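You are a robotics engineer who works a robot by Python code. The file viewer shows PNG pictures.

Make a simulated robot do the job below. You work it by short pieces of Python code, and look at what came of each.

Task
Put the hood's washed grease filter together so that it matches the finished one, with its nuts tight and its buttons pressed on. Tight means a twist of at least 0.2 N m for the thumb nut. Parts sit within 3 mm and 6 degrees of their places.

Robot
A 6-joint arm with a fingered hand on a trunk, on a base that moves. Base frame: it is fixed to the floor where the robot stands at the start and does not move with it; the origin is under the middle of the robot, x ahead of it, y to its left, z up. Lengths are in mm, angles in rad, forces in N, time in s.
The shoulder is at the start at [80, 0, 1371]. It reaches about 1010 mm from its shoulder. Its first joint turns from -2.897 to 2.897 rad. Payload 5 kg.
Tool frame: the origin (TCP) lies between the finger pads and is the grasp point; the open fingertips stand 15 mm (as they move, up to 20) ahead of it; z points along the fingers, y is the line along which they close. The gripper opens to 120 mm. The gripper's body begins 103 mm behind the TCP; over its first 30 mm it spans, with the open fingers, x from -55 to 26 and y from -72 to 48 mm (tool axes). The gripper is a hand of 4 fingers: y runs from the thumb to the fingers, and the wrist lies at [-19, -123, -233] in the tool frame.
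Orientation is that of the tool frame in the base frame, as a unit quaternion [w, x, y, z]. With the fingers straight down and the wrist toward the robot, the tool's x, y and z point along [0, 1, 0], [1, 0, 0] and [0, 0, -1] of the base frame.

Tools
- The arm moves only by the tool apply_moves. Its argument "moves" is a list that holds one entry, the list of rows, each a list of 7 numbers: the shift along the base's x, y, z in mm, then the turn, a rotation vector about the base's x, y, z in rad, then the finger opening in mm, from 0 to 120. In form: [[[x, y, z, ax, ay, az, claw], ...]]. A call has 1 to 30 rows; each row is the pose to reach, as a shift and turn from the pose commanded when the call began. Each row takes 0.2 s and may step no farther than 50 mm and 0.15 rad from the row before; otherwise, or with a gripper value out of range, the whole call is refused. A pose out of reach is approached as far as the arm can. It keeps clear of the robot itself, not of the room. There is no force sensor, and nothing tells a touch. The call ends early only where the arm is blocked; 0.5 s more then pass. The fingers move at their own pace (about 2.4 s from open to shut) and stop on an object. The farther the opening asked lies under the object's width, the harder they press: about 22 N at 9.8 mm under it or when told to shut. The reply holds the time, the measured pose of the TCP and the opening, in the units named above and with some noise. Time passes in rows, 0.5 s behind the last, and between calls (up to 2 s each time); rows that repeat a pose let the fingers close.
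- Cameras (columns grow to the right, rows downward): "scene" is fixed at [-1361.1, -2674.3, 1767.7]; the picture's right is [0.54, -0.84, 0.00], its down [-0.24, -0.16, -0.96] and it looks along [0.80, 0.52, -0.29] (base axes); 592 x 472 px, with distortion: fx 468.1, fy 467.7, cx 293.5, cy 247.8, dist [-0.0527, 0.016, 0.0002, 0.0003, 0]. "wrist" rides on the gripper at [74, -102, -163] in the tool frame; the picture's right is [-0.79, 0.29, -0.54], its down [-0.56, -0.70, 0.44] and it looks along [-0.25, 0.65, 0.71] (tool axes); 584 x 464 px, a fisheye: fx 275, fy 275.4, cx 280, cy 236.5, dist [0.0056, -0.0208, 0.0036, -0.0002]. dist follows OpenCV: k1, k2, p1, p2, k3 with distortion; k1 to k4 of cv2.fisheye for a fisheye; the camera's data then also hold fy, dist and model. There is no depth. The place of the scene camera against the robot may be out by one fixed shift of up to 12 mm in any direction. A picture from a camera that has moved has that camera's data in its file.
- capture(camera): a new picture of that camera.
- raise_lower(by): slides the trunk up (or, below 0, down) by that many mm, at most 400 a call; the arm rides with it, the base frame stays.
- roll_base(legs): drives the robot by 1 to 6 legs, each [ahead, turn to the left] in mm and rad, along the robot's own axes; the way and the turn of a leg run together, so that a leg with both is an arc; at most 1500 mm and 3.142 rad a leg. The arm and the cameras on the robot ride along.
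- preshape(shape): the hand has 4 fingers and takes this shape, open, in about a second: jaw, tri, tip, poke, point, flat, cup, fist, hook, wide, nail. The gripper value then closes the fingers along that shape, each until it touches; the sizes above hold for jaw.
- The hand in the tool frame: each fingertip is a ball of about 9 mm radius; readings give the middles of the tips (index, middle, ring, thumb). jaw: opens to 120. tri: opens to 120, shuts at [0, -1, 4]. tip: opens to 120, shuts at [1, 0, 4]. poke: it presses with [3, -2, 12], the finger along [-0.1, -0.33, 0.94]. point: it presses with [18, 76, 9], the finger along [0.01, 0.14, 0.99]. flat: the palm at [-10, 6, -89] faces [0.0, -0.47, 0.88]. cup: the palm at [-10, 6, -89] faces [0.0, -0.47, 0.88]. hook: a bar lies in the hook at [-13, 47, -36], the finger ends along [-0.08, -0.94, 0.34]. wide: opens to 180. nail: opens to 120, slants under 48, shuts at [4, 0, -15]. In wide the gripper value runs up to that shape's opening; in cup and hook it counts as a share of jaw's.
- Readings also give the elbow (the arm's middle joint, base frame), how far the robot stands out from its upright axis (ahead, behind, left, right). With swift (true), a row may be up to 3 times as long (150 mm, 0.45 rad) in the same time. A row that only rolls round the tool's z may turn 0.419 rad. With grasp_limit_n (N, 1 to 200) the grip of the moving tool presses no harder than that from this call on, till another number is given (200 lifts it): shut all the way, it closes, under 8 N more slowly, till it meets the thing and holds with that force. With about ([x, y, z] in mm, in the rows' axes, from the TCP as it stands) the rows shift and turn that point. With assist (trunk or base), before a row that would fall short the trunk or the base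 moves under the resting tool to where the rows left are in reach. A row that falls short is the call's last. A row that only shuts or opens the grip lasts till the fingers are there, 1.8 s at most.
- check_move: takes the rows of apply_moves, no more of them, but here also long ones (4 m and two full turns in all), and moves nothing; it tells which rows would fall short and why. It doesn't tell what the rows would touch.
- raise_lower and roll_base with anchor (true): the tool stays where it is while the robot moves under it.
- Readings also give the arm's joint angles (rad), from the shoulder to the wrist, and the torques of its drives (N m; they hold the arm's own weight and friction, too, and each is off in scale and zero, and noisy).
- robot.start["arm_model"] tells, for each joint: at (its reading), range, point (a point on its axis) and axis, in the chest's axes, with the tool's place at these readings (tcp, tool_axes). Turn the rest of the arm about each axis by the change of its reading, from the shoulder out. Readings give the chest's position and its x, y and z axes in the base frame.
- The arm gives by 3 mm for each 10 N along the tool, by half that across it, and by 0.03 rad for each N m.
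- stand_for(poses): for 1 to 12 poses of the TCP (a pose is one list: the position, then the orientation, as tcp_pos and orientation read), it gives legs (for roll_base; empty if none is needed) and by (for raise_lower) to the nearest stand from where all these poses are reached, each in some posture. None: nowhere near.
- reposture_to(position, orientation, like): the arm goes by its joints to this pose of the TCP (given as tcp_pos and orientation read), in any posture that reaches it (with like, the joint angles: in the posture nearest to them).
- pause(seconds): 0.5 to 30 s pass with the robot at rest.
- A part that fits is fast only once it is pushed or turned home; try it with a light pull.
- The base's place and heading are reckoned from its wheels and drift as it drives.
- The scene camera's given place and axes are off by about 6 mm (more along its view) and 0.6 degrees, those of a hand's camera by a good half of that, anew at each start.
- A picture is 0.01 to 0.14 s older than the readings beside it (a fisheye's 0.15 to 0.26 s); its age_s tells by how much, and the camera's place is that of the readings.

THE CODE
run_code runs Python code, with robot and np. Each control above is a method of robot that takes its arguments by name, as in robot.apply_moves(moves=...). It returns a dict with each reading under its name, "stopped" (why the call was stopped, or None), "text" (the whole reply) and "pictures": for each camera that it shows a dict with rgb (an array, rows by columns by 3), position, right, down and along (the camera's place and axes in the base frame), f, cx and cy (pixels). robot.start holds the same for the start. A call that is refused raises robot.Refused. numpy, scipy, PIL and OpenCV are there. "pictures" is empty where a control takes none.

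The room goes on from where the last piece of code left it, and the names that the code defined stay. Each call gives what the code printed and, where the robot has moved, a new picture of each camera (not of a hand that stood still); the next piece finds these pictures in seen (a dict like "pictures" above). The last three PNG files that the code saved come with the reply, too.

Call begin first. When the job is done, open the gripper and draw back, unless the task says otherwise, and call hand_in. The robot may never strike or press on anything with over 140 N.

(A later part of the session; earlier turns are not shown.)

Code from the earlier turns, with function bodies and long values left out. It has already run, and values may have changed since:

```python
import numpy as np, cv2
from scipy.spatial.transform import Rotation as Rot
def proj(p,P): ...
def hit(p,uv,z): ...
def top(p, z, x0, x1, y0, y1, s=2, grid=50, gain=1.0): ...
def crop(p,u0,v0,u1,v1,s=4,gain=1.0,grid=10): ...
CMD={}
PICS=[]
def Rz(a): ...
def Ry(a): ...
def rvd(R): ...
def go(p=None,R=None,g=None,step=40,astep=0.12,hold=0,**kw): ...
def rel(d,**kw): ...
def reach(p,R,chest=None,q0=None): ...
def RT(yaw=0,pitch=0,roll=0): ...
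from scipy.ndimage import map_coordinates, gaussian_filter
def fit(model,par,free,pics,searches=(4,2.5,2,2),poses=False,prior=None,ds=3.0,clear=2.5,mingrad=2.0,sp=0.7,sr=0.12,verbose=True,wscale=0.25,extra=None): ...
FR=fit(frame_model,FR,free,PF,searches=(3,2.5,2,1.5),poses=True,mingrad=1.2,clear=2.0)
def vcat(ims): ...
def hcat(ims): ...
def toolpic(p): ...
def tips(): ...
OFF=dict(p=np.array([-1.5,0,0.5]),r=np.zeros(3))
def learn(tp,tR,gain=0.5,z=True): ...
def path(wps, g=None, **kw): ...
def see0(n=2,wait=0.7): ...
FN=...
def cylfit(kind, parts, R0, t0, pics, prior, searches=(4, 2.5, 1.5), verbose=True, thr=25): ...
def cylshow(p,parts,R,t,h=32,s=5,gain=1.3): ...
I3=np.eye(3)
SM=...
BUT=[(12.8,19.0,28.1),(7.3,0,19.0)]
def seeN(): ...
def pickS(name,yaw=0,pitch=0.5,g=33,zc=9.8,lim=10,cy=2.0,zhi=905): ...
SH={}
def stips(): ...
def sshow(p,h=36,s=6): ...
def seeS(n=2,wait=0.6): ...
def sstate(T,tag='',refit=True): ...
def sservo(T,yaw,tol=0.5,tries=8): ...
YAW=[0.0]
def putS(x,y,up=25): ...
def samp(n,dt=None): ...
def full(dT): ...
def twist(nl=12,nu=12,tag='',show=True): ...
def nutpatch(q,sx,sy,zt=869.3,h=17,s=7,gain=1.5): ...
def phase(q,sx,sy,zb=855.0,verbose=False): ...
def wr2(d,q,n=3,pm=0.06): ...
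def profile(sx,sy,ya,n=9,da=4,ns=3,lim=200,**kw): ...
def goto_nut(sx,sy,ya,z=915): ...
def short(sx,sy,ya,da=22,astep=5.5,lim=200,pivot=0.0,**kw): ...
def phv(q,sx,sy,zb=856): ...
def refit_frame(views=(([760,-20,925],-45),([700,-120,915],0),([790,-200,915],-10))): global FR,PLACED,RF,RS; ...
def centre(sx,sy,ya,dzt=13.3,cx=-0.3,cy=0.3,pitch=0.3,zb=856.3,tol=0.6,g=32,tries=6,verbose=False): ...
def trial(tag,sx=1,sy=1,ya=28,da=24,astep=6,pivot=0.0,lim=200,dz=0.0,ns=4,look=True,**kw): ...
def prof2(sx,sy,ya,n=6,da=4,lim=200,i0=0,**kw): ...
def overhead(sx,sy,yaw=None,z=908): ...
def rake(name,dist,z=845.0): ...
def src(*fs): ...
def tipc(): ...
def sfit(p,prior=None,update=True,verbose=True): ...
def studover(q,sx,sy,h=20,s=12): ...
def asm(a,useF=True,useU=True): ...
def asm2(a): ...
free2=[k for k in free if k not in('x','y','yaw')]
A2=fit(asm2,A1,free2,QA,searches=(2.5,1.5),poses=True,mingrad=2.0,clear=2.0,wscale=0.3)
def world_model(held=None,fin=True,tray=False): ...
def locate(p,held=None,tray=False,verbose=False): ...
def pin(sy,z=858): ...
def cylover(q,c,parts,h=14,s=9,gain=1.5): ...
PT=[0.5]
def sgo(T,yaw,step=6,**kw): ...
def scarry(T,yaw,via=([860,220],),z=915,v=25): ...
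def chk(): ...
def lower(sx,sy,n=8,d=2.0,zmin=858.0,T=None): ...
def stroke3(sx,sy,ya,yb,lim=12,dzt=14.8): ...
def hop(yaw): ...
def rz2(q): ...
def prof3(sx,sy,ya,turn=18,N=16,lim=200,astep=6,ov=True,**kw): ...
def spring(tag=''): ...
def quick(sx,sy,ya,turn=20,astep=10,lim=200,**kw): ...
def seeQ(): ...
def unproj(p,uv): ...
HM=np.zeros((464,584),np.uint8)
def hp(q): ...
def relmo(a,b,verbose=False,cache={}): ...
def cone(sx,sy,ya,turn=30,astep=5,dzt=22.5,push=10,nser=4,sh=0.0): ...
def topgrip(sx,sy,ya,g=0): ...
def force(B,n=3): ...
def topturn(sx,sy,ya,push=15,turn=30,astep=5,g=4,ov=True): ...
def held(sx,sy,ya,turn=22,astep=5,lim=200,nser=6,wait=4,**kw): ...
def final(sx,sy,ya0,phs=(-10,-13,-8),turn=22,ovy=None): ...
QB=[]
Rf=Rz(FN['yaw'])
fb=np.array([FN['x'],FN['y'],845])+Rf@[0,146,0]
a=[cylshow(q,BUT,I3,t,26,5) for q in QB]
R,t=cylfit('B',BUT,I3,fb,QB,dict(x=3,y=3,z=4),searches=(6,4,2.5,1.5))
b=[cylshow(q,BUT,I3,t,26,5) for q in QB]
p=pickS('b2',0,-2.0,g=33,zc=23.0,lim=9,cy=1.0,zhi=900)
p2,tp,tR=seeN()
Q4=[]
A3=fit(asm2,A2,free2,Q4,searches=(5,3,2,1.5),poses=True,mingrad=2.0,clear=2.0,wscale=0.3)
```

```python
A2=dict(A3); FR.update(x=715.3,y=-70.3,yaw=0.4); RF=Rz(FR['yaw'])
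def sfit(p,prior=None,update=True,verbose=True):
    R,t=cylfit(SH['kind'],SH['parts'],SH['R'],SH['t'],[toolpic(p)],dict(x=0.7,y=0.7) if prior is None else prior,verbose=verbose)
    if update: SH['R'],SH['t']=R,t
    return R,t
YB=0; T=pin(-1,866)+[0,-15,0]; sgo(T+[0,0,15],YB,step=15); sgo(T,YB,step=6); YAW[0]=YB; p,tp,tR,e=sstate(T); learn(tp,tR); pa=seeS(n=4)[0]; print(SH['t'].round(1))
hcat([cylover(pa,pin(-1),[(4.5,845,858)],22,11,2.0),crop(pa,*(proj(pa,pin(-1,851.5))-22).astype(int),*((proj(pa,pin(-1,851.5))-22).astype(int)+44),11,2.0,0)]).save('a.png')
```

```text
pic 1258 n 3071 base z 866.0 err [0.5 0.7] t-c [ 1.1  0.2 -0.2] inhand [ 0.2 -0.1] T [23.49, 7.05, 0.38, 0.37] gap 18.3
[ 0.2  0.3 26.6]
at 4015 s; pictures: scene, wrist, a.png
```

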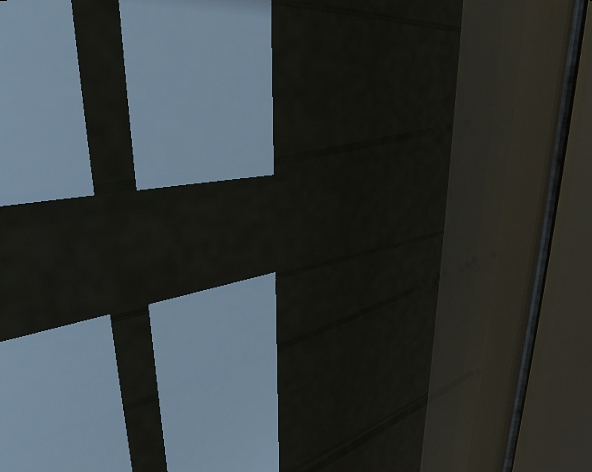

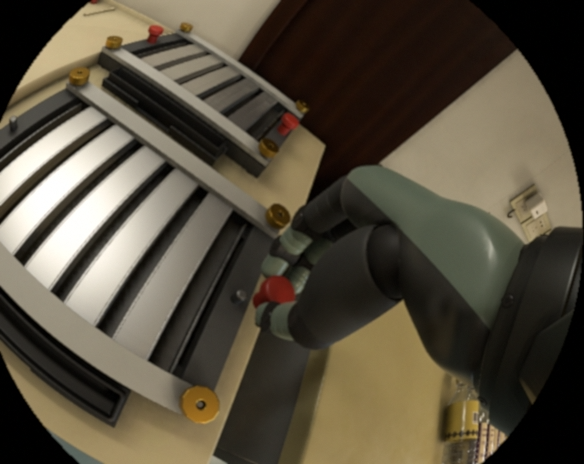

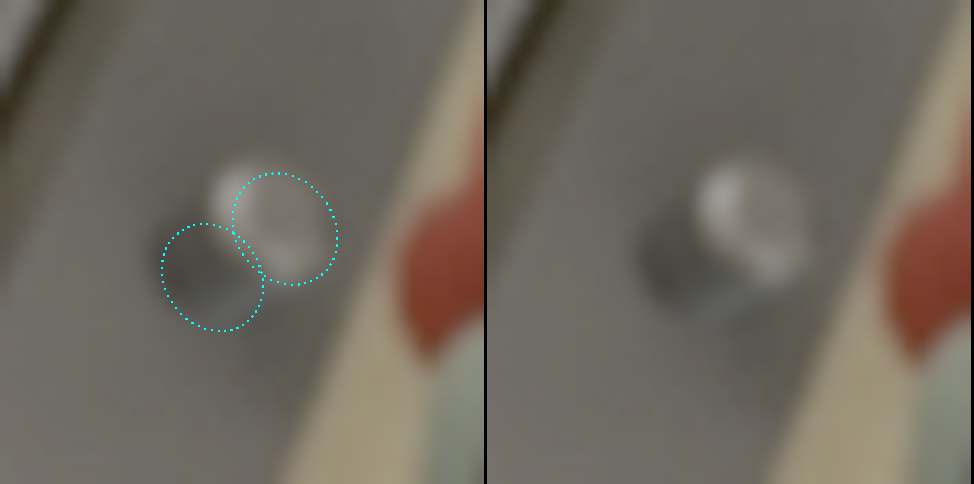

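```python
PR=pin(-1,0)+[0.2,1.1,0]; sgo(PR+[0,0,865],YB); p,ok=sservo(PR+[0,0,862],YB,tol=0.6,tries=6); a=sshow(p,36,6)
p,z=lower(0,0,n=9,d=2.0,zmin=844.5,T=PR+[0,0,858]); hcat([a,sshow(p,36,6)]).save('a.png')
```

```text
pic 1260 n 2933 base z 861.0 err [-0.7  1.2] t-c [ 0.3  0.8 -1.2] inhand [-0.   0.2] T [23.85, 7.65, 0.32, 0.5] gap 17.7
   pic 1261 n 2980 base z 861.9 err [ 0.1 -0.3] t-c [ 0.9  0.2 -0.7] inhand [-0.2 -0.3] T [23.53, 7.81, 0.43, 0.39] gap 17.7
   pic 1262 n 2948 base z 859.5 err [ 0.2 -0.5] t-c [ 1.  -0.  -1.2] inhand [0. 0.] T [22.99, 7.58, 0.39, 0.29] gap 17.7
     enc [ 1.2 -1.2 -1.1] [ 0.1  0.1 26.6]
   pic 1263 n 2922 base z 857.7 err [0.1 0.6] t-c [ 0.9  0.7 -1. ] inhand [-0.   0.4] T [23.65, 8.35, 0.43, 0.43] gap 17.7
     enc [ 0.9 -0.5 -0.8] [ 0.5  0.1 26.6]
   pic 1264 n 2886 base z 855.8 err [0.1 0.6] t-c [ 0.9  0.6 -0.9] inhand [-0.   0.1] T [23.56, 7.87, 0.38, 0.36] gap 17.7
     enc [ 0.2 -0.6 -1. ] [ 0.6  0.1 26.6]
   pic 1265 n 2886 base z 854.6 err [0.1 0.6] t-c [ 1.   0.5 -0.1] inhand [-0.1  0.1] T [23.92, 7.08, 0.51, 0.43] gap 17.7
     enc [-0.2 -1.7  0.4] [ 0.7 -0.  26.6]
   pic 1266 n 2876 base z 852.6 err [0.  0.6] t-c [ 1.   0.5 -0.1] inhand [-0.  0.] T [22.9, 7.77, 0.45, 0.44] gap 17.7
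     enc [ 0.8 -0.8  0.7] [ 0.7 -0.1 26.6]
   pic 1267 n 2895 base z 850.4 err [0.1 0.6] t-c [ 0.9  0.6 -0.3] inhand [ 0.1 -0.1] T [23.01, 7.34, 0.38, 0.37] gap 17.9
     enc [ 1.2 -1.2  0.3] [ 0.6 -0.  26.6]
   pic 1268 n 2840 base z 848.9 err [-0.8  1. ] t-c [0.1 0.9 0.2] inhand [-0.1  0.1] T [23.11, 7.02, 0.48, 0.41] gap 17.9
     enc [ 0.3 -0.5  0.1] [ 0.6 -0.1 26.6]
   pic 1269 n 2904 base z 846.7 err [-0.7  1. ] t-c [0.3 0.9 0.1] inhand [-0.  0.] T [22.5, 7.47, 0.42, 0.41] gap 17.9
     enc [-0.8 -1.1  0.5] [ 0.7 -0.2 26.6]
   pic 1270 n 2873 base z 846.4 err [-0.8  1.1] t-c [0.3 1.  1.7] inhand [-0.1  0.1] T [21.72, 6.83, 0.33, 0.37] gap 17.9
     enc [-0.7 -1.1  2.2] [ 0.7 -0.2 26.6]
at 4028 s; pictures: scene, wrist, a.png
```

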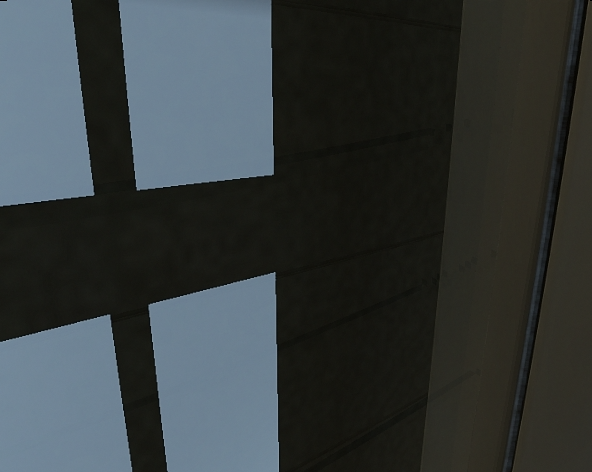

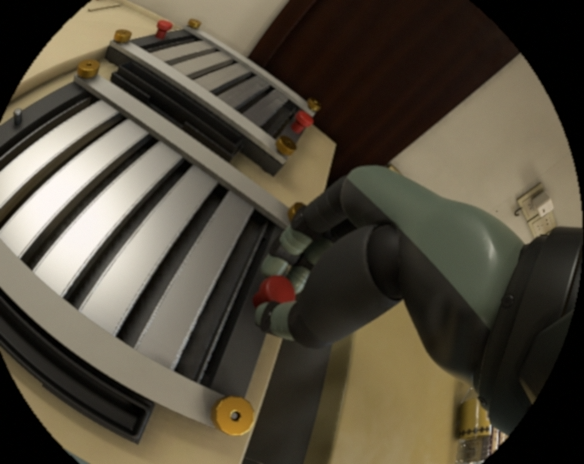

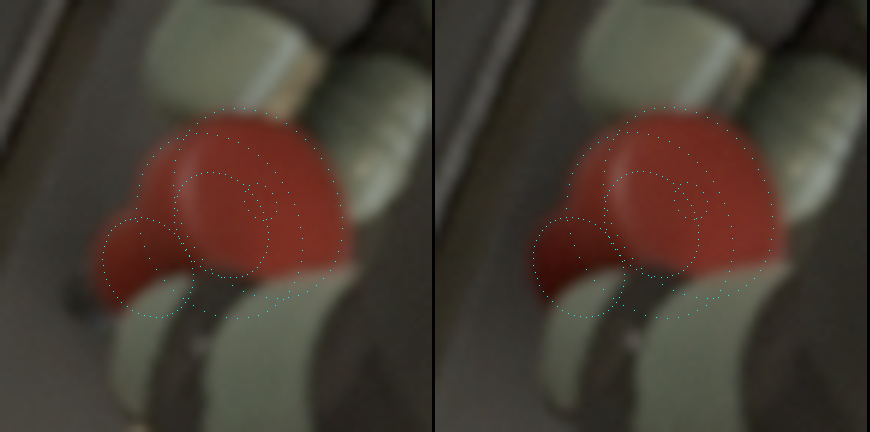

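```python
go(g=33,hold=2); SH.clear(); rel([0,0,20],step=5); CP=CMD['p'].copy()
def bz(Pn,n=3):
    q=seeS(n=n)[0]; t=cylfit('B',BUT,I3,Pn+[0,0,846],[q],dict(x=0.1,y=0.1,z=3),verbose=False)[1]; return round(float(t[2]),2),q
PR2=PR+[-0.3,0.7,0]
VR=CP+[12,-22,-8]; go(VR,step=10); zb0,qb0=bz(PR2); print('base z before',zb0,cylfit.n)
def pressB(Pn,yaw,steps=(3,6,10,14,18,22),top=875.0):
    R=RT(yaw,0.5); go(CMD['p']*[1,1,0]+[0,0,max(CMD['p'][2],top+19)],step=8); go(g=2,hold=2,grasp_limit_n=200); T=Pn+[0,0,top+17.5]-R@np.array([-0.3,0.5,0])*[1,1,0]
    for k in range(4):
        go(T-OFF['p'],Rot.from_rotvec(-OFF['r']).as_matrix()@R,step=8); p,tp,tR=seeS(n=1); learn(tp,tR)
        if np.linalg.norm((tp-T)[:2])<0.9: break
    print('  at',(tp-T).round(1),tips()); B0=samp(3,0.5)[0].mean(0); c0=CMD['p'].copy(); tp0=tp
    for d in steps:
        go(c0-[0,0,d+3],step=2); w=force(B0,2); p,tp,_=seeS(n=1); tz=np.mean([t[2] for t in tips()]); print('  push',d,'tcp z %.2f'%tp[2],'tip z %.1f'%tz,(tp-tp0)[:2].round(1),'F',w[:3].round(0),[t[:2] for t in tips()])
        if abs(w[2])>42: break
    go(c0+[0,0,3],step=4); go(g=33,hold=1)
pressB(PR2,YB)
go(CP+[0,0,3],RT(YB,-2),step=8); go(VR,step=10); zb1,qb1=bz(PR2); print('base z after',zb1,cylfit.n)
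hcat([cylshow(q,BUT,I3,PR2+[0,0,846],30,8) for q in (qb0,qb1)]).save('a.png')
```

```text
base z before 846.3 45
  at [-0.3 -0.1  0.7] [[11.9, 3.2, 3.7], [-8.6, 2.9, 2.9], [1.2, -5.7, 1.6]]
  push 3 tcp z 889.46 tip z 2.7 [ 0.2 -0.3] F [1. 0. 4.] [[11.9, 3.2], [-8.6, 2.9], [1.2, -5.7]]
  push 6 tcp z 889.10 tip z 2.7 [ 0.6 -0.3] F [ 0. -1.  9.] [[11.9, 3.2], [-8.6, 2.9], [1.2, -5.7]]
  push 10 tcp z 889.07 tip z 2.8 [ 0.5 -0.1] F [ 1. -1. 14.] [[11.8, 3.2], [-8.6, 2.9], [1.2, -5.7]]
  push 14 tcp z 889.06 tip z 2.9 [ 0.6 -0.1] F [-0. -0. 19.] [[12.1, 1.8], [-8.6, 2.9], [1.2, -5.7]]
  push 18 tcp z 889.01 tip z 2.9 [ 0.6 -0. ] F [-1.  1. 25.] [[12.1, 1.8], [-8.6, 2.9], [1.2, -5.7]]
  push 22 tcp z 888.96 tip z 2.7 [0.6 0. ] F [-3.  3. 32.] [[12.1, 1.8], [-10.1, 1.8], [1.2, -5.7]]
base z after 846.15 42
at 4058 s; pictures: scene, wrist, a.png
```

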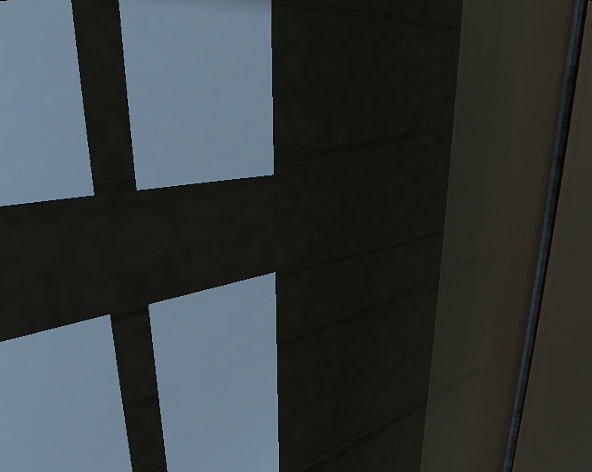

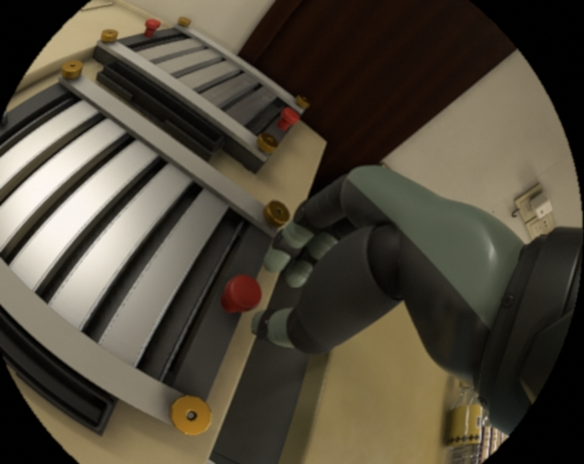

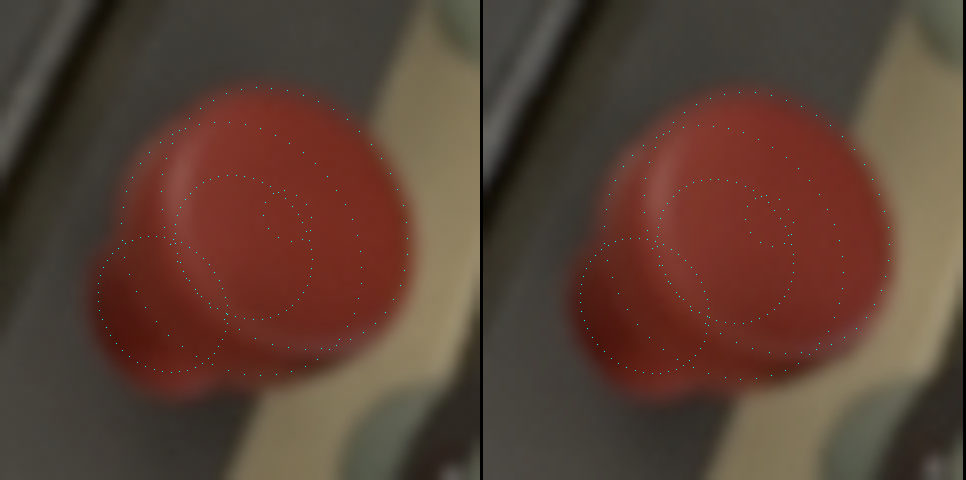

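```python
def pullB(Pn,yaw,lim=7,ups=(2,4,6)):
    R=RT(yaw,-2); T=Pn+[0,0,846+27.0]-R@np.array([0.3,0.6,0])*[1,1,0]; go(g=33,hold=1); go(CMD['p']*[1,1,0]+[0,0,max(CMD['p'][2],896)],step=8); Rc=Rot.from_rotvec(-OFF['r']).as_matrix()@R
    go((T-OFF['p'])*[1,1,0]+[0,0,CMD['p'][2]],Rc,step=12)
    for k in range(4):
        go(T-OFF['p'],Rc,step=6); p,tp,tR=seeS(n=1); learn(tp,tR)
        if np.linalg.norm((tp-T)[:2])<0.8: break
    go(g=0,hold=4,grasp_limit_n=lim); B0=samp(3,0.5)[0].mean(0); c0=CMD['p'].copy(); out=[]
    for d in (0,)+tuple(ups):
        if d: go(c0+[0,0,d],step=1.5)
        w=force(B0,2); q,tp,_=seeS(n=2); t=cylfit('B',BUT,I3,Pn+[0,0,846.5],[q],dict(x=0.1,y=0.1,z=3),verbose=False)[1]; print('  up',d,'tcp z %.2f'%tp[2],'button base %.2f'%t[2],'F',w[:3].round(1),tips()); out.append(q)
        if t[2]>850: break
    return out,c0
out,c0=pullB(PR2,YB); hcat([cylshow(q,BUT,I3,PR2+[0,0,846],30,5) for q in out]).save('a.png')
```

```text
up 0 tcp z 872.93 button base 846.76 F [ 0.1 -0.8 -0.7] [[11.0, 18.5, 3.8], [-11.0, 18.3, 5.6], [-0.3, -20.5, 4.3]]
  up 2 tcp z 873.23 button base 846.84 F [-1.1  0.5 -4.3] [[11.0, 18.5, 3.8], [-11.0, 18.3, 5.6], [-0.3, -20.5, 4.3]]
  up 4 tcp z 875.19 button base 846.82 F [-1.5  0.2 -5.9] [[12.3, 18.6, 3.3], [-11.6, 18.7, 5.5], [-0.3, -19.2, 3.7]]
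  up 6 tcp z 877.03 button base 846.76 F [-1.8  1.6 -5.1] [[12.0, 17.1, 4.0], [-11.6, 18.7, 5.5], [0.6, -20.0, 4.1]]
at 4074 s; pictures: scene, wrist, a.png
```

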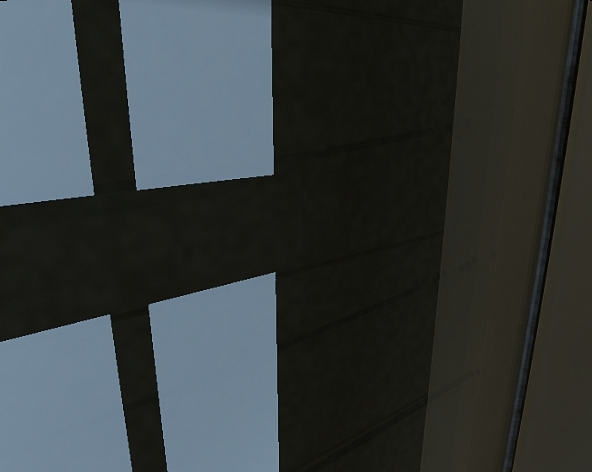

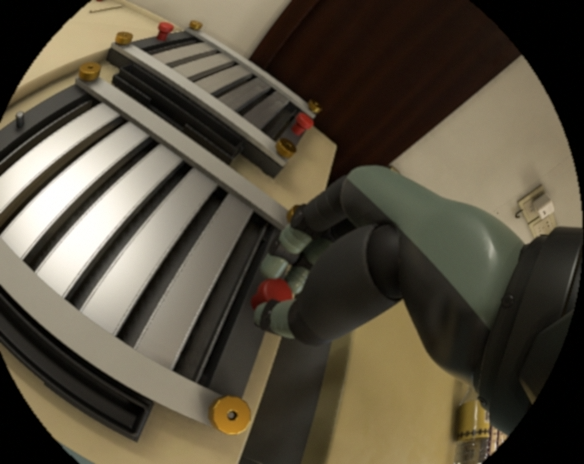

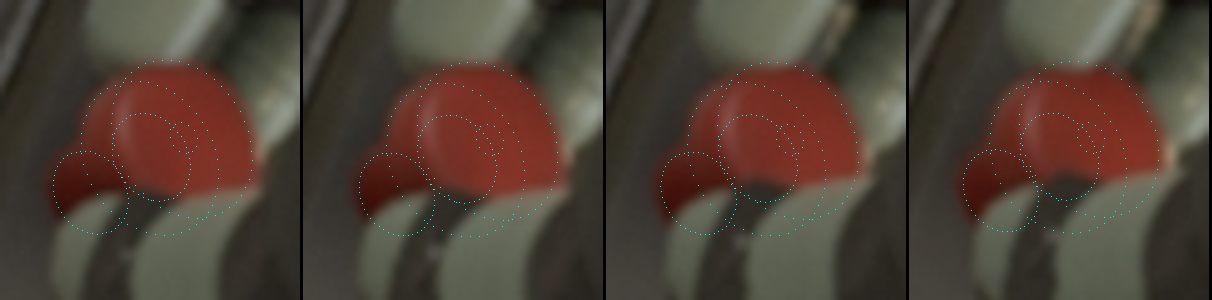

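```python
go(g=33,hold=2); rel([0,0,20],step=5); go(CMD['p']*[1,1,0]+[0,0,925],step=15)
R=RT(0,-2); path([([760,40,925],R,35,0.1),([900,300,925],None,35,0.1),([1010,400,910],None,30,0.1)]); YAW[0]=0; q1=see0()
go([1040,360,900],RT(-20,-6),step=20); q2=see0(); go([1050,410,890],RT(0,-6),step=20); q3=see0()
R,t=cylfit('B',BUT,I3,SM['b1'],[q1,q2,q3],dict(x=3,y=3,z=2),searches=(6,4,2.5,1.5)); print(t); SM['b1']=t
tq_=toolpic(q3); uv=np.array([[268,252],[280,233],[297,208],[320,190],[345,176],[372,167],[410,175]],float); d=unproj(tq_,uv); c=np.array(tq_['position'])
for x0 in (12,16): print(x0,(c+d*((x0-c[0])/d[:,0])[:,None])[:,1:].round(0).tolist())
crop(q3,200,130,460,380,4,1.4,10).save('a.png'); hcat([top(q,821.3,1080,1200,250,560,3,20,1.4) for q in (q1,q3)]).save('b.png')
```

```text
cylfit n 150 mad 0.51 x=-1.2(0.8) y=2.5(0.4) z=0.2(1.0)
[1092.063  407.803  827.565]
12 [[47.0, 25.0], [65.0, 15.0], [88.0, -3.0], [83.0, -38.0], [69.0, -72.0], [49.0, -100.0], [11.0, -128.0]]
16 [[37.0, 13.0], [54.0, 3.0], [75.0, -13.0], [71.0, -46.0], [58.0, -78.0], [39.0, -105.0], [3.0, -130.0]]
at 4087 s; pictures: scene, wrist, a.png, b.png
```

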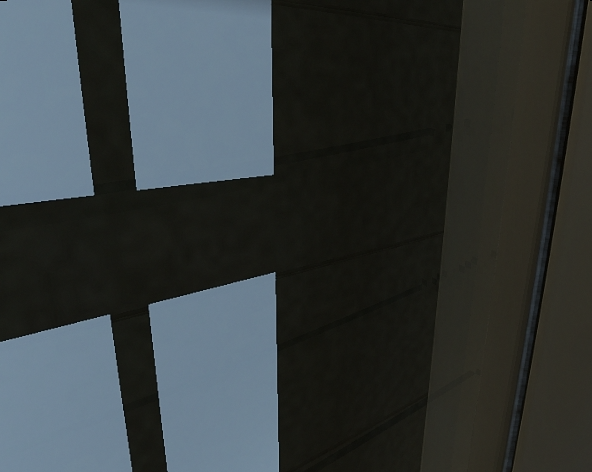

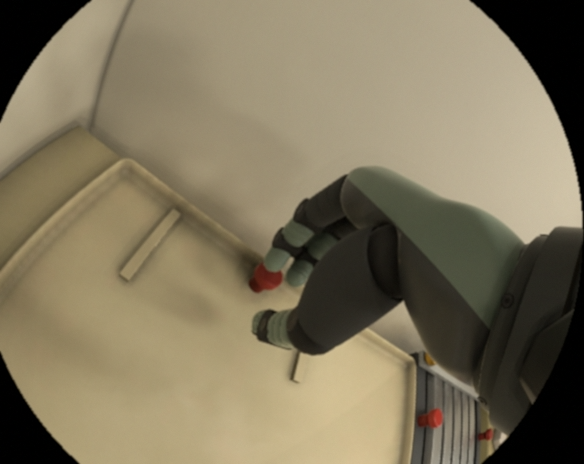

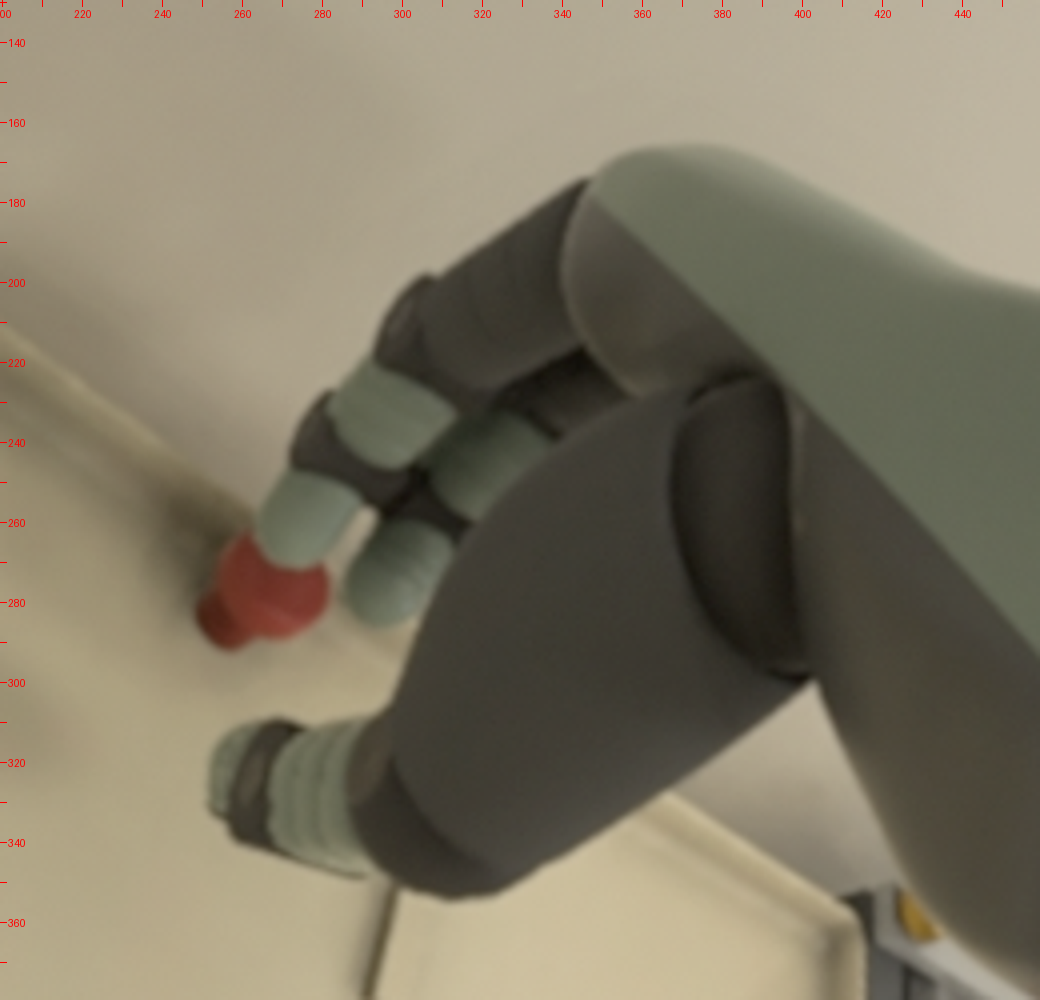

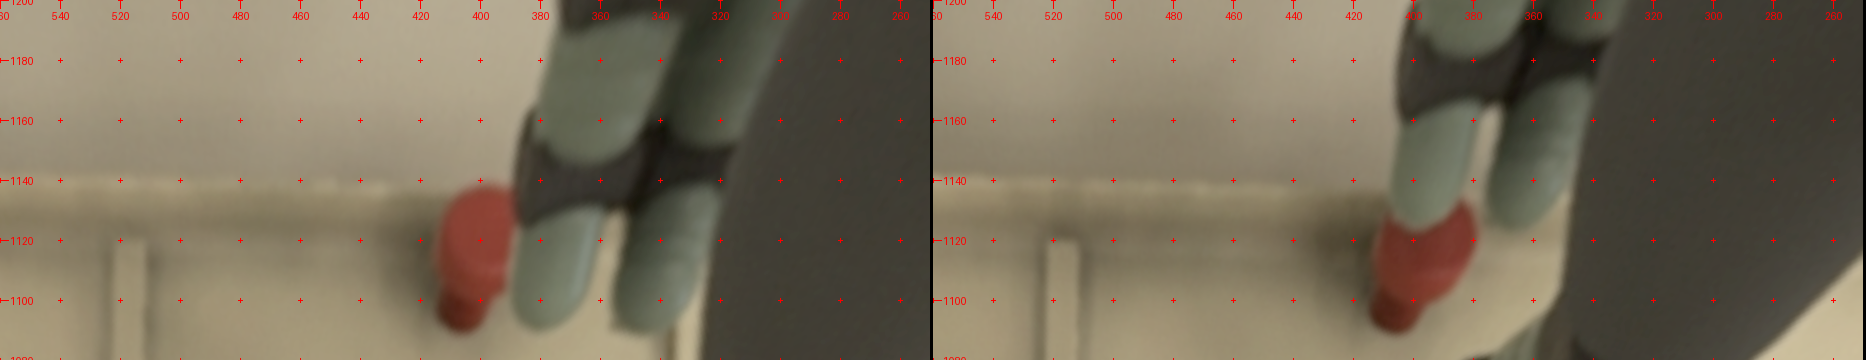

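```python
hcat([top(q,821.3,1080,1200,560,740,4,20,1.5) for q in (q1,q3)]).save('a.png')
crop(q3,40,60,200,200,6,1.5,10).save('b.png')
print(FN['x']+110*np.cos(0.025)+160*0.025)
```

```text
1125.0503737254187
at 4087 s; pictures: a.png, b.png
```

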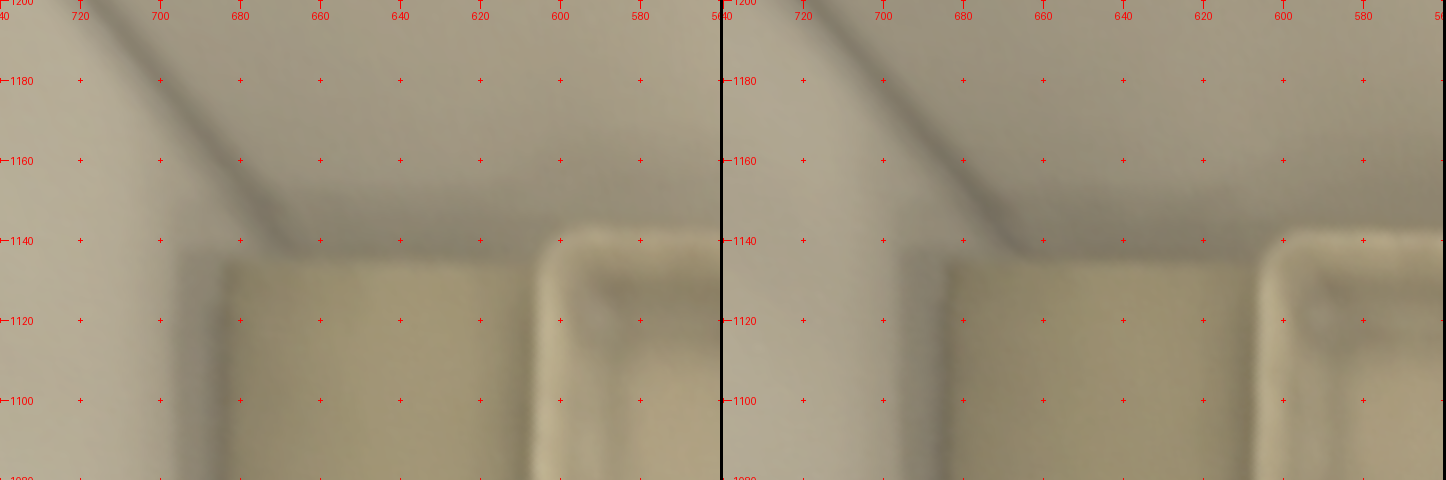

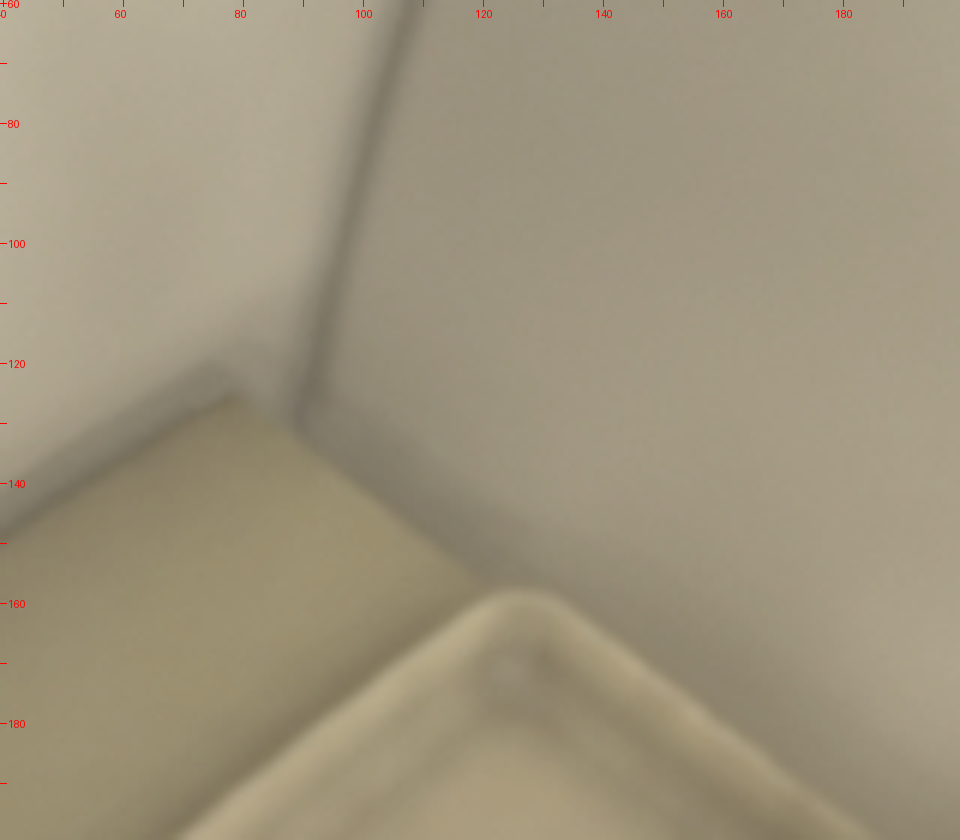

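```python
for y in (-30,-40,-50,-60,-70):
    out=[]
    for z in (854.6,900):
        r=reach(np.array([1092,408,z]),RT(y,-2)); out+= [r['margin'],r['err']]
    R=RT(y,-2); ext=[(R@np.array(v))[0] for v in ((12,56,-30),(29,48,-103),(74,-102,-163))]
    print(y,out,r['q'],'index knuckle %.0f palm %.0f camera %.0f'%(ext[0]+9.5,ext[1],ext[2]),r['elbow'])
```

```text
-30 [0.33, 0.0, 0.59, 0.0] [-0.26  1.    0.    0.63 -0.51 -1.16  0.89] index knuckle 63 palm 53 camera -56 [ 640.  365. 1148.]
-40 [0.17, 10.4, 0.28, 0.0] [-0.28  1.15  0.    0.31 -0.62 -1.13  1.17] index knuckle 59 palm 53 camera -35 [ 660.  380. 1203.]
-50 [0.17, 24.4, 0.17, 13.4] [-0.3   1.2   0.    0.21 -0.68 -1.18  1.37] index knuckle 54 palm 51 camera -12 [ 664.  388. 1223.]
-60 [0.17, 39.6, 0.17, 29.0] [-0.31  1.21  0.    0.21 -0.69 -1.26  1.52] index knuckle 47 palm 47 camera 10 [ 663.  392. 1225.]
-70 [0.17, 55.6, 0.17, 45.3] [-0.31  1.21  0.    0.21 -0.68 -1.35  1.67] index knuckle 40 palm 42 camera 33 [ 663.  394. 1227.]
at 4087 s; pictures: none, as the robot has not moved
```

```python
zs=np.arange(860,1080,4.0); X,Y=np.meshgrid(np.arange(1130,1220,1.0),np.arange(660,740,1.0),indexing='ij'); sc=np.zeros(X.shape); used=[]
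for q in PICS[::-1]:
    try: uv=proj(q,np.c_[np.full(len(zs),1165),np.full(len(zs),695),zs])
    except Exception: continue
    r=np.hypot(uv[:,0]-280,uv[:,1]-236); ok=(r<280)&(uv[:,1]>8)&(uv[:,1]<455)&(uv[:,0]>8)
    if ok.sum()<25 or HM[uv[ok,1].astype(int),np.clip(uv[ok,0].astype(int),0,583)].any(): continue
    c=np.array(q['position'])
    if any(np.linalg.norm(c[:2]-u)<70 for u in used): continue
    used.append(c[:2]); g=np.log(q['rgb'].astype(float).mean(2)+5); rg=gaussian_filter(g,4)-gaussian_filter(g,1)
    P=np.stack([np.repeat(X[...,None],ok.sum(),-1),np.repeat(Y[...,None],ok.sum(),-1),np.broadcast_to(zs[ok],X.shape+(ok.sum(),))],-1); w=proj(q,P); s=map_coordinates(rg,[w[...,1],w[...,0]],order=1).mean(-1); sc+=s/ max(s.max(),1e-3)
    if len(used)>=12: break
i=np.unravel_index(sc.argmax(),sc.shape); print(np.round(used),X[i],Y[i],sc.max())
for lean in (-6,-9,-12):
    for y in (-30,-40,-50):
        R=Ry(lean)@RT(y,-2); r=reach(np.array([1092,408,854.6]),R); print(lean,y,r['margin'],r['err'],'J4',r['q'][3],'knuckle %.0f'%((R@[12,56,-30])[0]+9.5),'tips z',(np.array([[11.5,18.4,4.5],[-11.5,18.4,4.5],[0,-21,3.3]])@R.T)[:,2].round(1))
```

```text
[[929. 486.]
 [880. 636.]
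 [824. 545.]
 [637. 577.]
 [670. 108.]
 [782. 169.]
 [783. 348.]
 [770. 240.]
 [741. 455.]
 [616. 446.]
 [415.  27.]
 [418. 273.]] 1167.0 689.0 8.93677982035592
-6 -30 0.62 0.0 J4 0.65 knuckle 59 tips z [-1.6 -2.8 -5.9]
-6 -40 0.38 0.0 J4 0.41 knuckle 56 tips z [-1.6 -3.1 -5.7]
-6 -50 0.17 10.9 J4 0.21 knuckle 50 tips z [-1.7 -3.5 -5.4]
-9 -30 0.69 0.0 J4 0.73 knuckle 57 tips z [-0.4 -2.2 -6.8]
-9 -40 0.52 0.0 J4 0.55 knuckle 54 tips z [-0.4 -2.7 -6.5]
-9 -50 0.17 4.7 J4 0.21 knuckle 48 tips z [-0.6 -3.3 -6.1]
-12 -30 0.75 0.0 J4 0.79 knuckle 55 tips z [ 0.8 -1.6 -7.7]
-12 -40 0.61 0.0 J4 0.64 knuckle 52 tips z [ 0.7 -2.4 -7.3]
-12 -50 0.29 0.0 J4 0.32 knuckle 46 tips z [ 0.5 -3.1 -6.7]
at 4087 s; pictures: none, as the robot has not moved
```

```python
PT[0]=-4.0; SM['b1'][2]=827.4
p=pickS('b1',-25,-4.0,g=32,zc=25.0,lim=9,cy=1.0,zhi=895)
path([(CMD['p']+[0,0,8],None,4,0.1),(CMD['p']+[-25,0,20],None,8,0.1)]); p2,tp,tR=seeN(); sfit(p2,dict(x=1,y=1,z=1,rx=4,ry=4),update=False); stips(); print(tipc()); hcat([sshow(p,36,6),sshow(p2,36,6)]).save('a.png')
```

```text
approach [ 0.4 -1.8 -0.1] n 37 [1093.6  407.4  827.4]
  approach [ 0.9 -0.9 -1.7] n 41 [1092.9  408.6  827.4]
  closed [ 0.8 -0.   1.2] [-0.3  0.3  0.2] 19.9 [[11.9, 19.5, 4.3], [-11.0, 19.2, 4.3], [0.7, -17.7, 3.3]] [-1.3 -1.7 -0.2 -0.5  0.3 -0.2 -0. ]
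  cylfit n 33 mad 0.45 x=2.3(0.3) y=-0.4(0.3)
  tips r [20.5 20.1 20.3] z [27.3 27.4 25.8] nut in tool [ 0.4  0.8 30.5]
  cylfit n 51 mad 0.35 x=0.3(0.5) y=1.1(0.5) z=-0.2(0.8) rx=2.6(1.5) ry=-1.5(1.6)
  tips r [20.5 20.3 20.3] z [27.3 27.3 25.8] nut in tool [ 0.4  0.8 30.5]
(array([0.448, 2.662]), np.float64(20.36347176924948))
at 4098 s; pictures: scene, wrist, a.png
```

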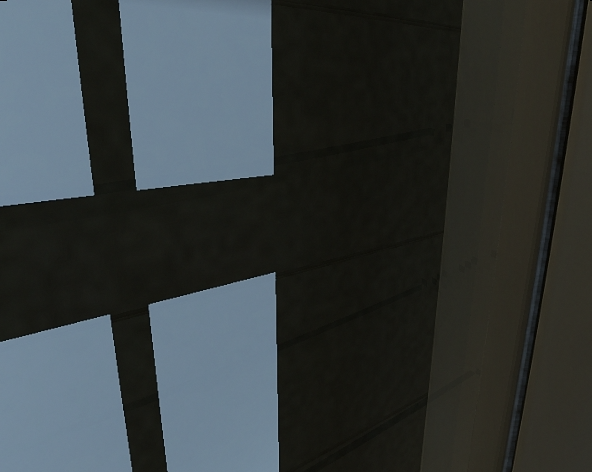

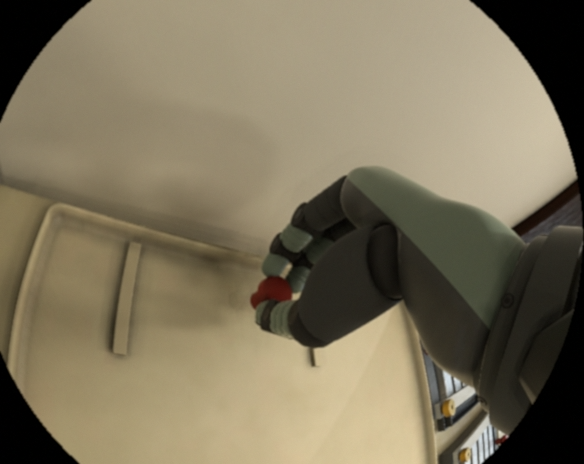

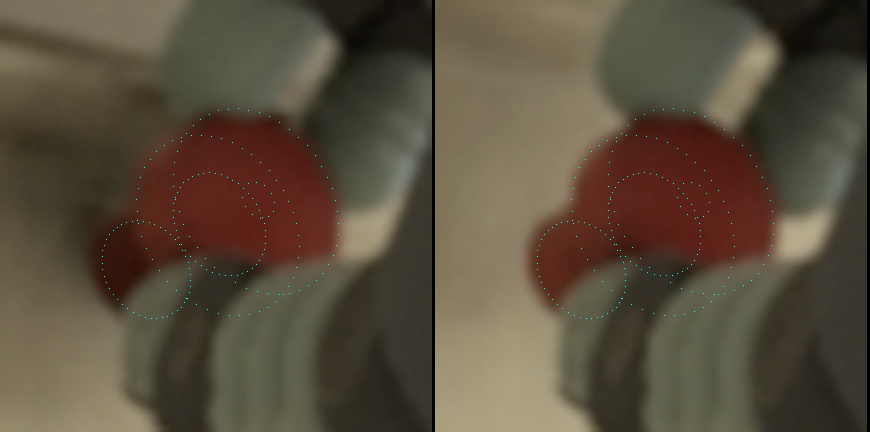

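```python
putS(1010,420,up=30); PT[0]=-2.0; p0,tp,tR=seeN(); t=cylfit('B',BUT,I3,SM['b1'],[p0],dict(x=3,y=3),searches=(6,4,2.5,1.5))[1]; print(t); SM['b1']=t; a=cylshow(p0,BUT,I3,t,36,6)
assert cylfit.n>20
p=pickS('b1',0,-2.0,g=33,zc=23.0,lim=9,cy=1.0,zhi=885)
rel([0,0,15],step=5); p2,tp,tR=seeN(); sfit(p2,dict(x=1,y=1,z=1,rx=4,ry=4),update=False); stips(); print(tipc()); hcat([a,sshow(p2,36,6)]).save('a.png')
```

```text
cylfit n 42 mad 0.40 x=-0.7(0.3) y=-0.8(0.3)
[1009.273  419.189  827.4  ]
  approach [ 3.2 -2.7 -1.5] n 48 [1008.7  420.   827.4]
  approach [ 0.7 -0.9 -0.3] n 51 [1008.3  420.2  827.4]
  approach [-0.5  0.3 -0.2] n 54 [1009.1  419.1  827.4]
  closed [-1.   2.1  0.3] [ 0.1 -0.2 -0.3] 18.6 [[11.3, 15.6, 5.1], [-9.7, 19.7, 5.3], [0.2, -20.3, 2.3]] [-0.1 -1.4 -0.6  0.4  0.1 -0.  -0.1]
  cylfit n 34 mad 0.36 x=-2.3(0.3) y=0.7(0.2)
  tips r [20.4 21.7 20.1] z [23.  23.  24.4] nut in tool [-1.4 -1.2 27.5]
  cylfit n 49 mad 0.54 x=0.1(0.7) y=1.1(0.4) z=-0.1(0.8) rx=2.6(1.2) ry=-0.8(2.1)
  tips r [20.4 21.7 20.1] z [23.  23.  24.4] nut in tool [-1.4 -1.2 27.5]
(array([-2.601,  0.232]), np.float64(20.72209264135787))
at 4116 s; pictures: scene, wrist, a.png
```

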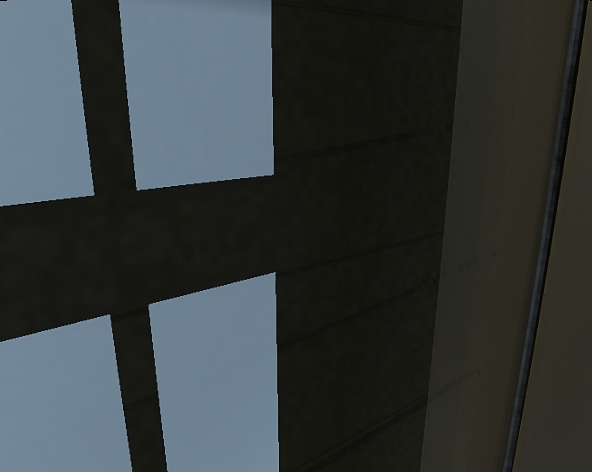

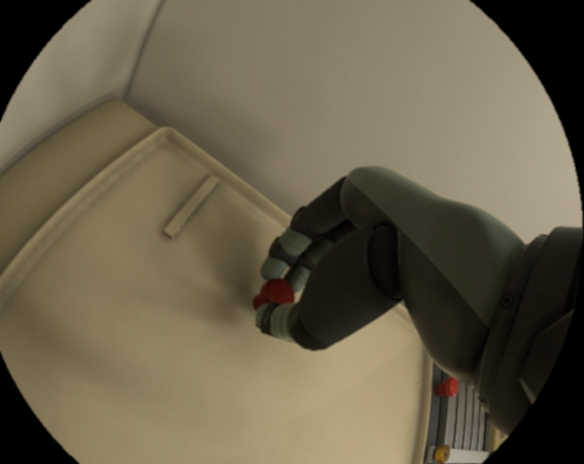

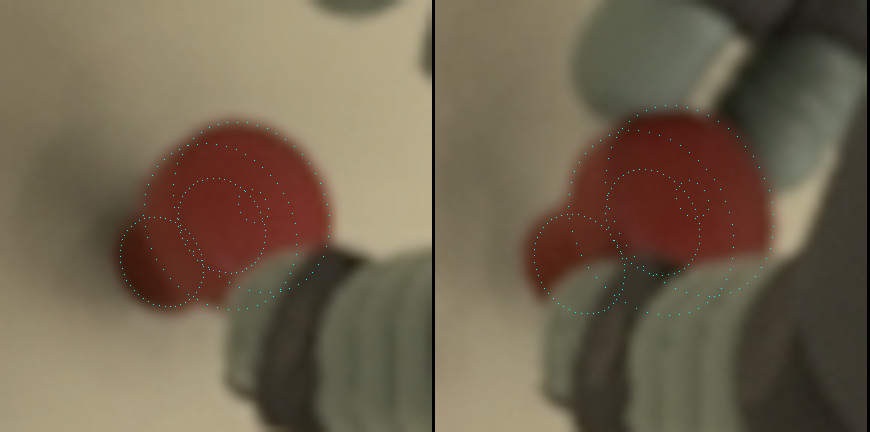

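```python
YB=0; YAW[0]=0; T=pin(1,866)+[0,-15,0]; scarry(T+[0,0,10],YB,via=([880,300],[740,130]),z=915); sgo(T,YB,step=5); p,tp,tR,e=sstate(T); learn(tp,tR); pa=seeS(n=4)[0]; print(SH['t'].round(1),tips())
hcat([cylover(pa,pin(1),[(4.5,845,858)],22,11,1.6),crop(pa,*(proj(pa,pin(1,851.5))-22).astype(int),*((proj(pa,pin(1,851.5))-22).astype(int)+44),11,1.6,0)]).save('a.png')
```

```text
pic 1299 n 1778 base z 865.6 err [ 0.8 -2.8] t-c [ 0.9 -2.6 -0.8] inhand [0.3 0.1] T [12.47, 7.66, 0.65, 0.38] gap 19.4
[-1.2 -0.9 27.5] [[11.0, 16.3, 3.9], [-11.2, 18.7, 4.9], [0.2, -20.3, 2.3]]
at 4123 s; pictures: scene, wrist, a.png
```

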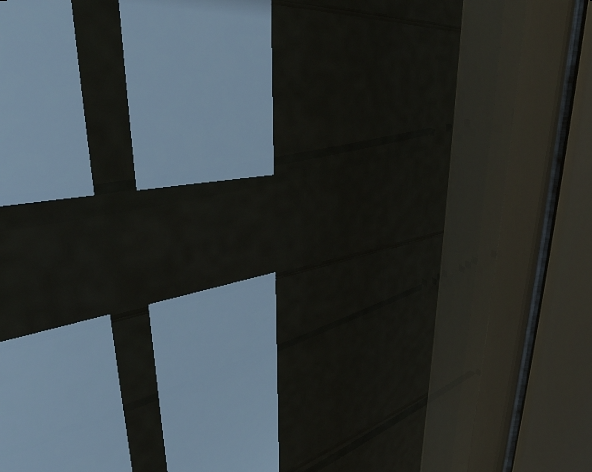

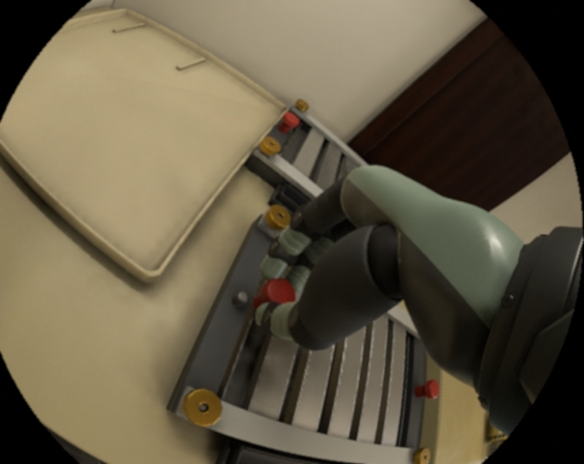

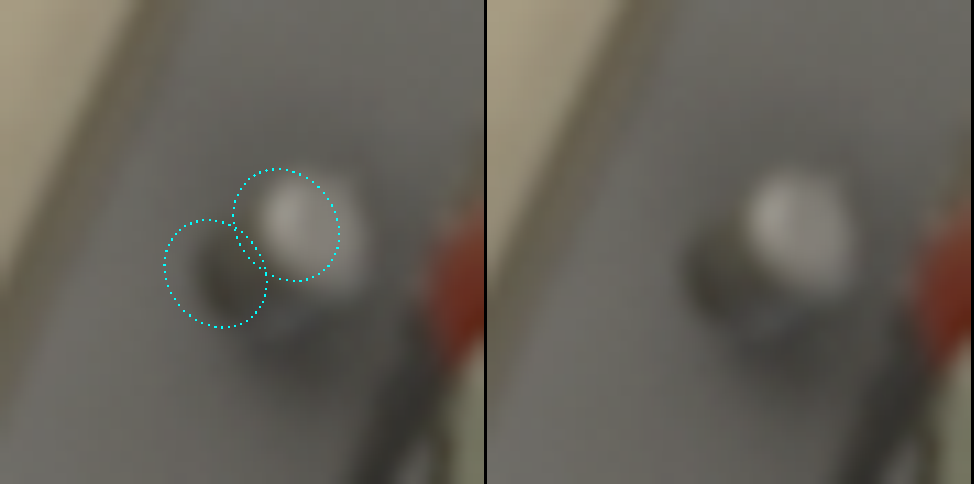

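```python
c=proj(pa,pin(1,852)); print(hit(pa,c+[2.9,0.73],852)-pin(1,852))
PL=pin(1,0)+[0.25,-2.1,0]; sgo(PL+[0,0,865],YB); p,ok=sservo(PL+[0,0,862],YB,tol=0.6,tries=6); a=sshow(p,36,6)
p,z=lower(0,0,n=10,d=2.0,zmin=844.5,T=PL+[0,0,858]); hcat([a,sshow(p,36,6)]).save('a.png')
```

```text
[ 0.862 -2.641  0.   ]
   pic 1301 n 1634 base z 862.3 err [ 0.3 -2.2] t-c [ 0.9 -3.3 -0.3] inhand [ 0.1 -0. ] T [12.08, 6.94, 0.87, 0.4] gap 19.4
   pic 1302 n 1641 base z 861.5 err [ 0.8 -1.5] t-c [ 1.3 -3.6 -0.9] inhand [ 0.1 -0. ] T [12.82, 7.36, 0.78, 0.4] gap 19.4
   pic 1303 n 1637 base z 862.4 err [-0.2 -1.7] t-c [ 0.8 -3.8 -0.3] inhand [-0.1 -0.7] T [12.53, 6.61, 0.79, 0.45] gap 19.7
   pic 1304 n 1643 base z 862.5 err [-0.6 -0.1] t-c [ 0.6 -3.1  0. ] inhand [-0.2 -0. ] T [11.64, 6.98, 0.76, 0.53] gap 19.5
   pic 1305 n 1657 base z 862.6 err [-0.6  0.1] t-c [ 0.2 -3.2  0.4] inhand [-0.   0.1] T [11.51, 6.79, 0.69, 0.36] gap 19.5
   pic 1306 n 1645 base z 862.0 err [-0.6 -0.7] t-c [-0.1 -3.7  0.1] inhand [-0.   0.1] T [12.24, 7.9, 0.72, 0.34] gap 17.4
   pic 1307 n 1630 base z 860.3 err [-0.4 -0.2] t-c [ 0.2 -3.5  0.4] inhand [-0.   0.3] T [12.55, 7.4, 0.53, 0.42] gap 17.6
     enc [-0.  -1.3  0.6] [-1.5 -0.9 27.5]
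   pic 1308 n 1655 base z 857.7 err [-0.1 -0.6] t-c [ 0.3 -3.7 -0.2] inhand [ 0.1 -0.1] T [11.96, 6.57, 0.72, 0.4] gap 18.1
     enc [ 0.8 -0.9 -0.8] [-1.6 -0.9 27.5]
   pic 1309 n 1589 base z 856.3 err [-0.1 -0.1] t-c [ 0.4 -3.2  0.4] inhand [ 0.  -0.1] T [11.98, 7.63, 0.81, 0.46] gap 18.1
     enc [-1.  -1.7 -0.5] [-1.7 -0.9 27.5]
   pic 1310 n 1560 base z 853.6 err [-0.1 -0.5] t-c [ 0.3 -3.5 -0.3] inhand [0. 0.] T [12.42, 7.24, 0.76, 0.36] gap 17.8
     enc [-0.3 -0.4 -0.8] [-1.7 -0.8 27.5]
   pic 1311 n 1555 base z 851.2 err [ 0.  -0.6] t-c [ 0.4 -3.8 -0.7] inhand [0.  0.2] T [12.62, 7.12, 0.72, 0.42] gap 17.8
     enc [-0.4 -0.8 -0.4] [-1.5 -0.8 27.5]
   pic 1312 n 1561 base z 849.8 err [ 0.3 -0.3] t-c [ 0.7 -3.7 -0.1] inhand [-0.1  0.1] T [11.29, 7.18, 0.82, 0.4] gap 17.9
     enc [ 1.1 -1.1 -1.4] [-1.4 -0.9 27.5]
   pic 1313 n 1552 base z 848.5 err [ 0.3 -0.4] t-c [ 0.7 -3.8  0.6] inhand [0. 0.] T [11.62, 7.1, 0.78, 0.4] gap 17.6
     enc [ 0.1 -1.9  1.2] [-1.4 -0.9 27.5]
at 4139 s; pictures: scene, wrist, a.png
```

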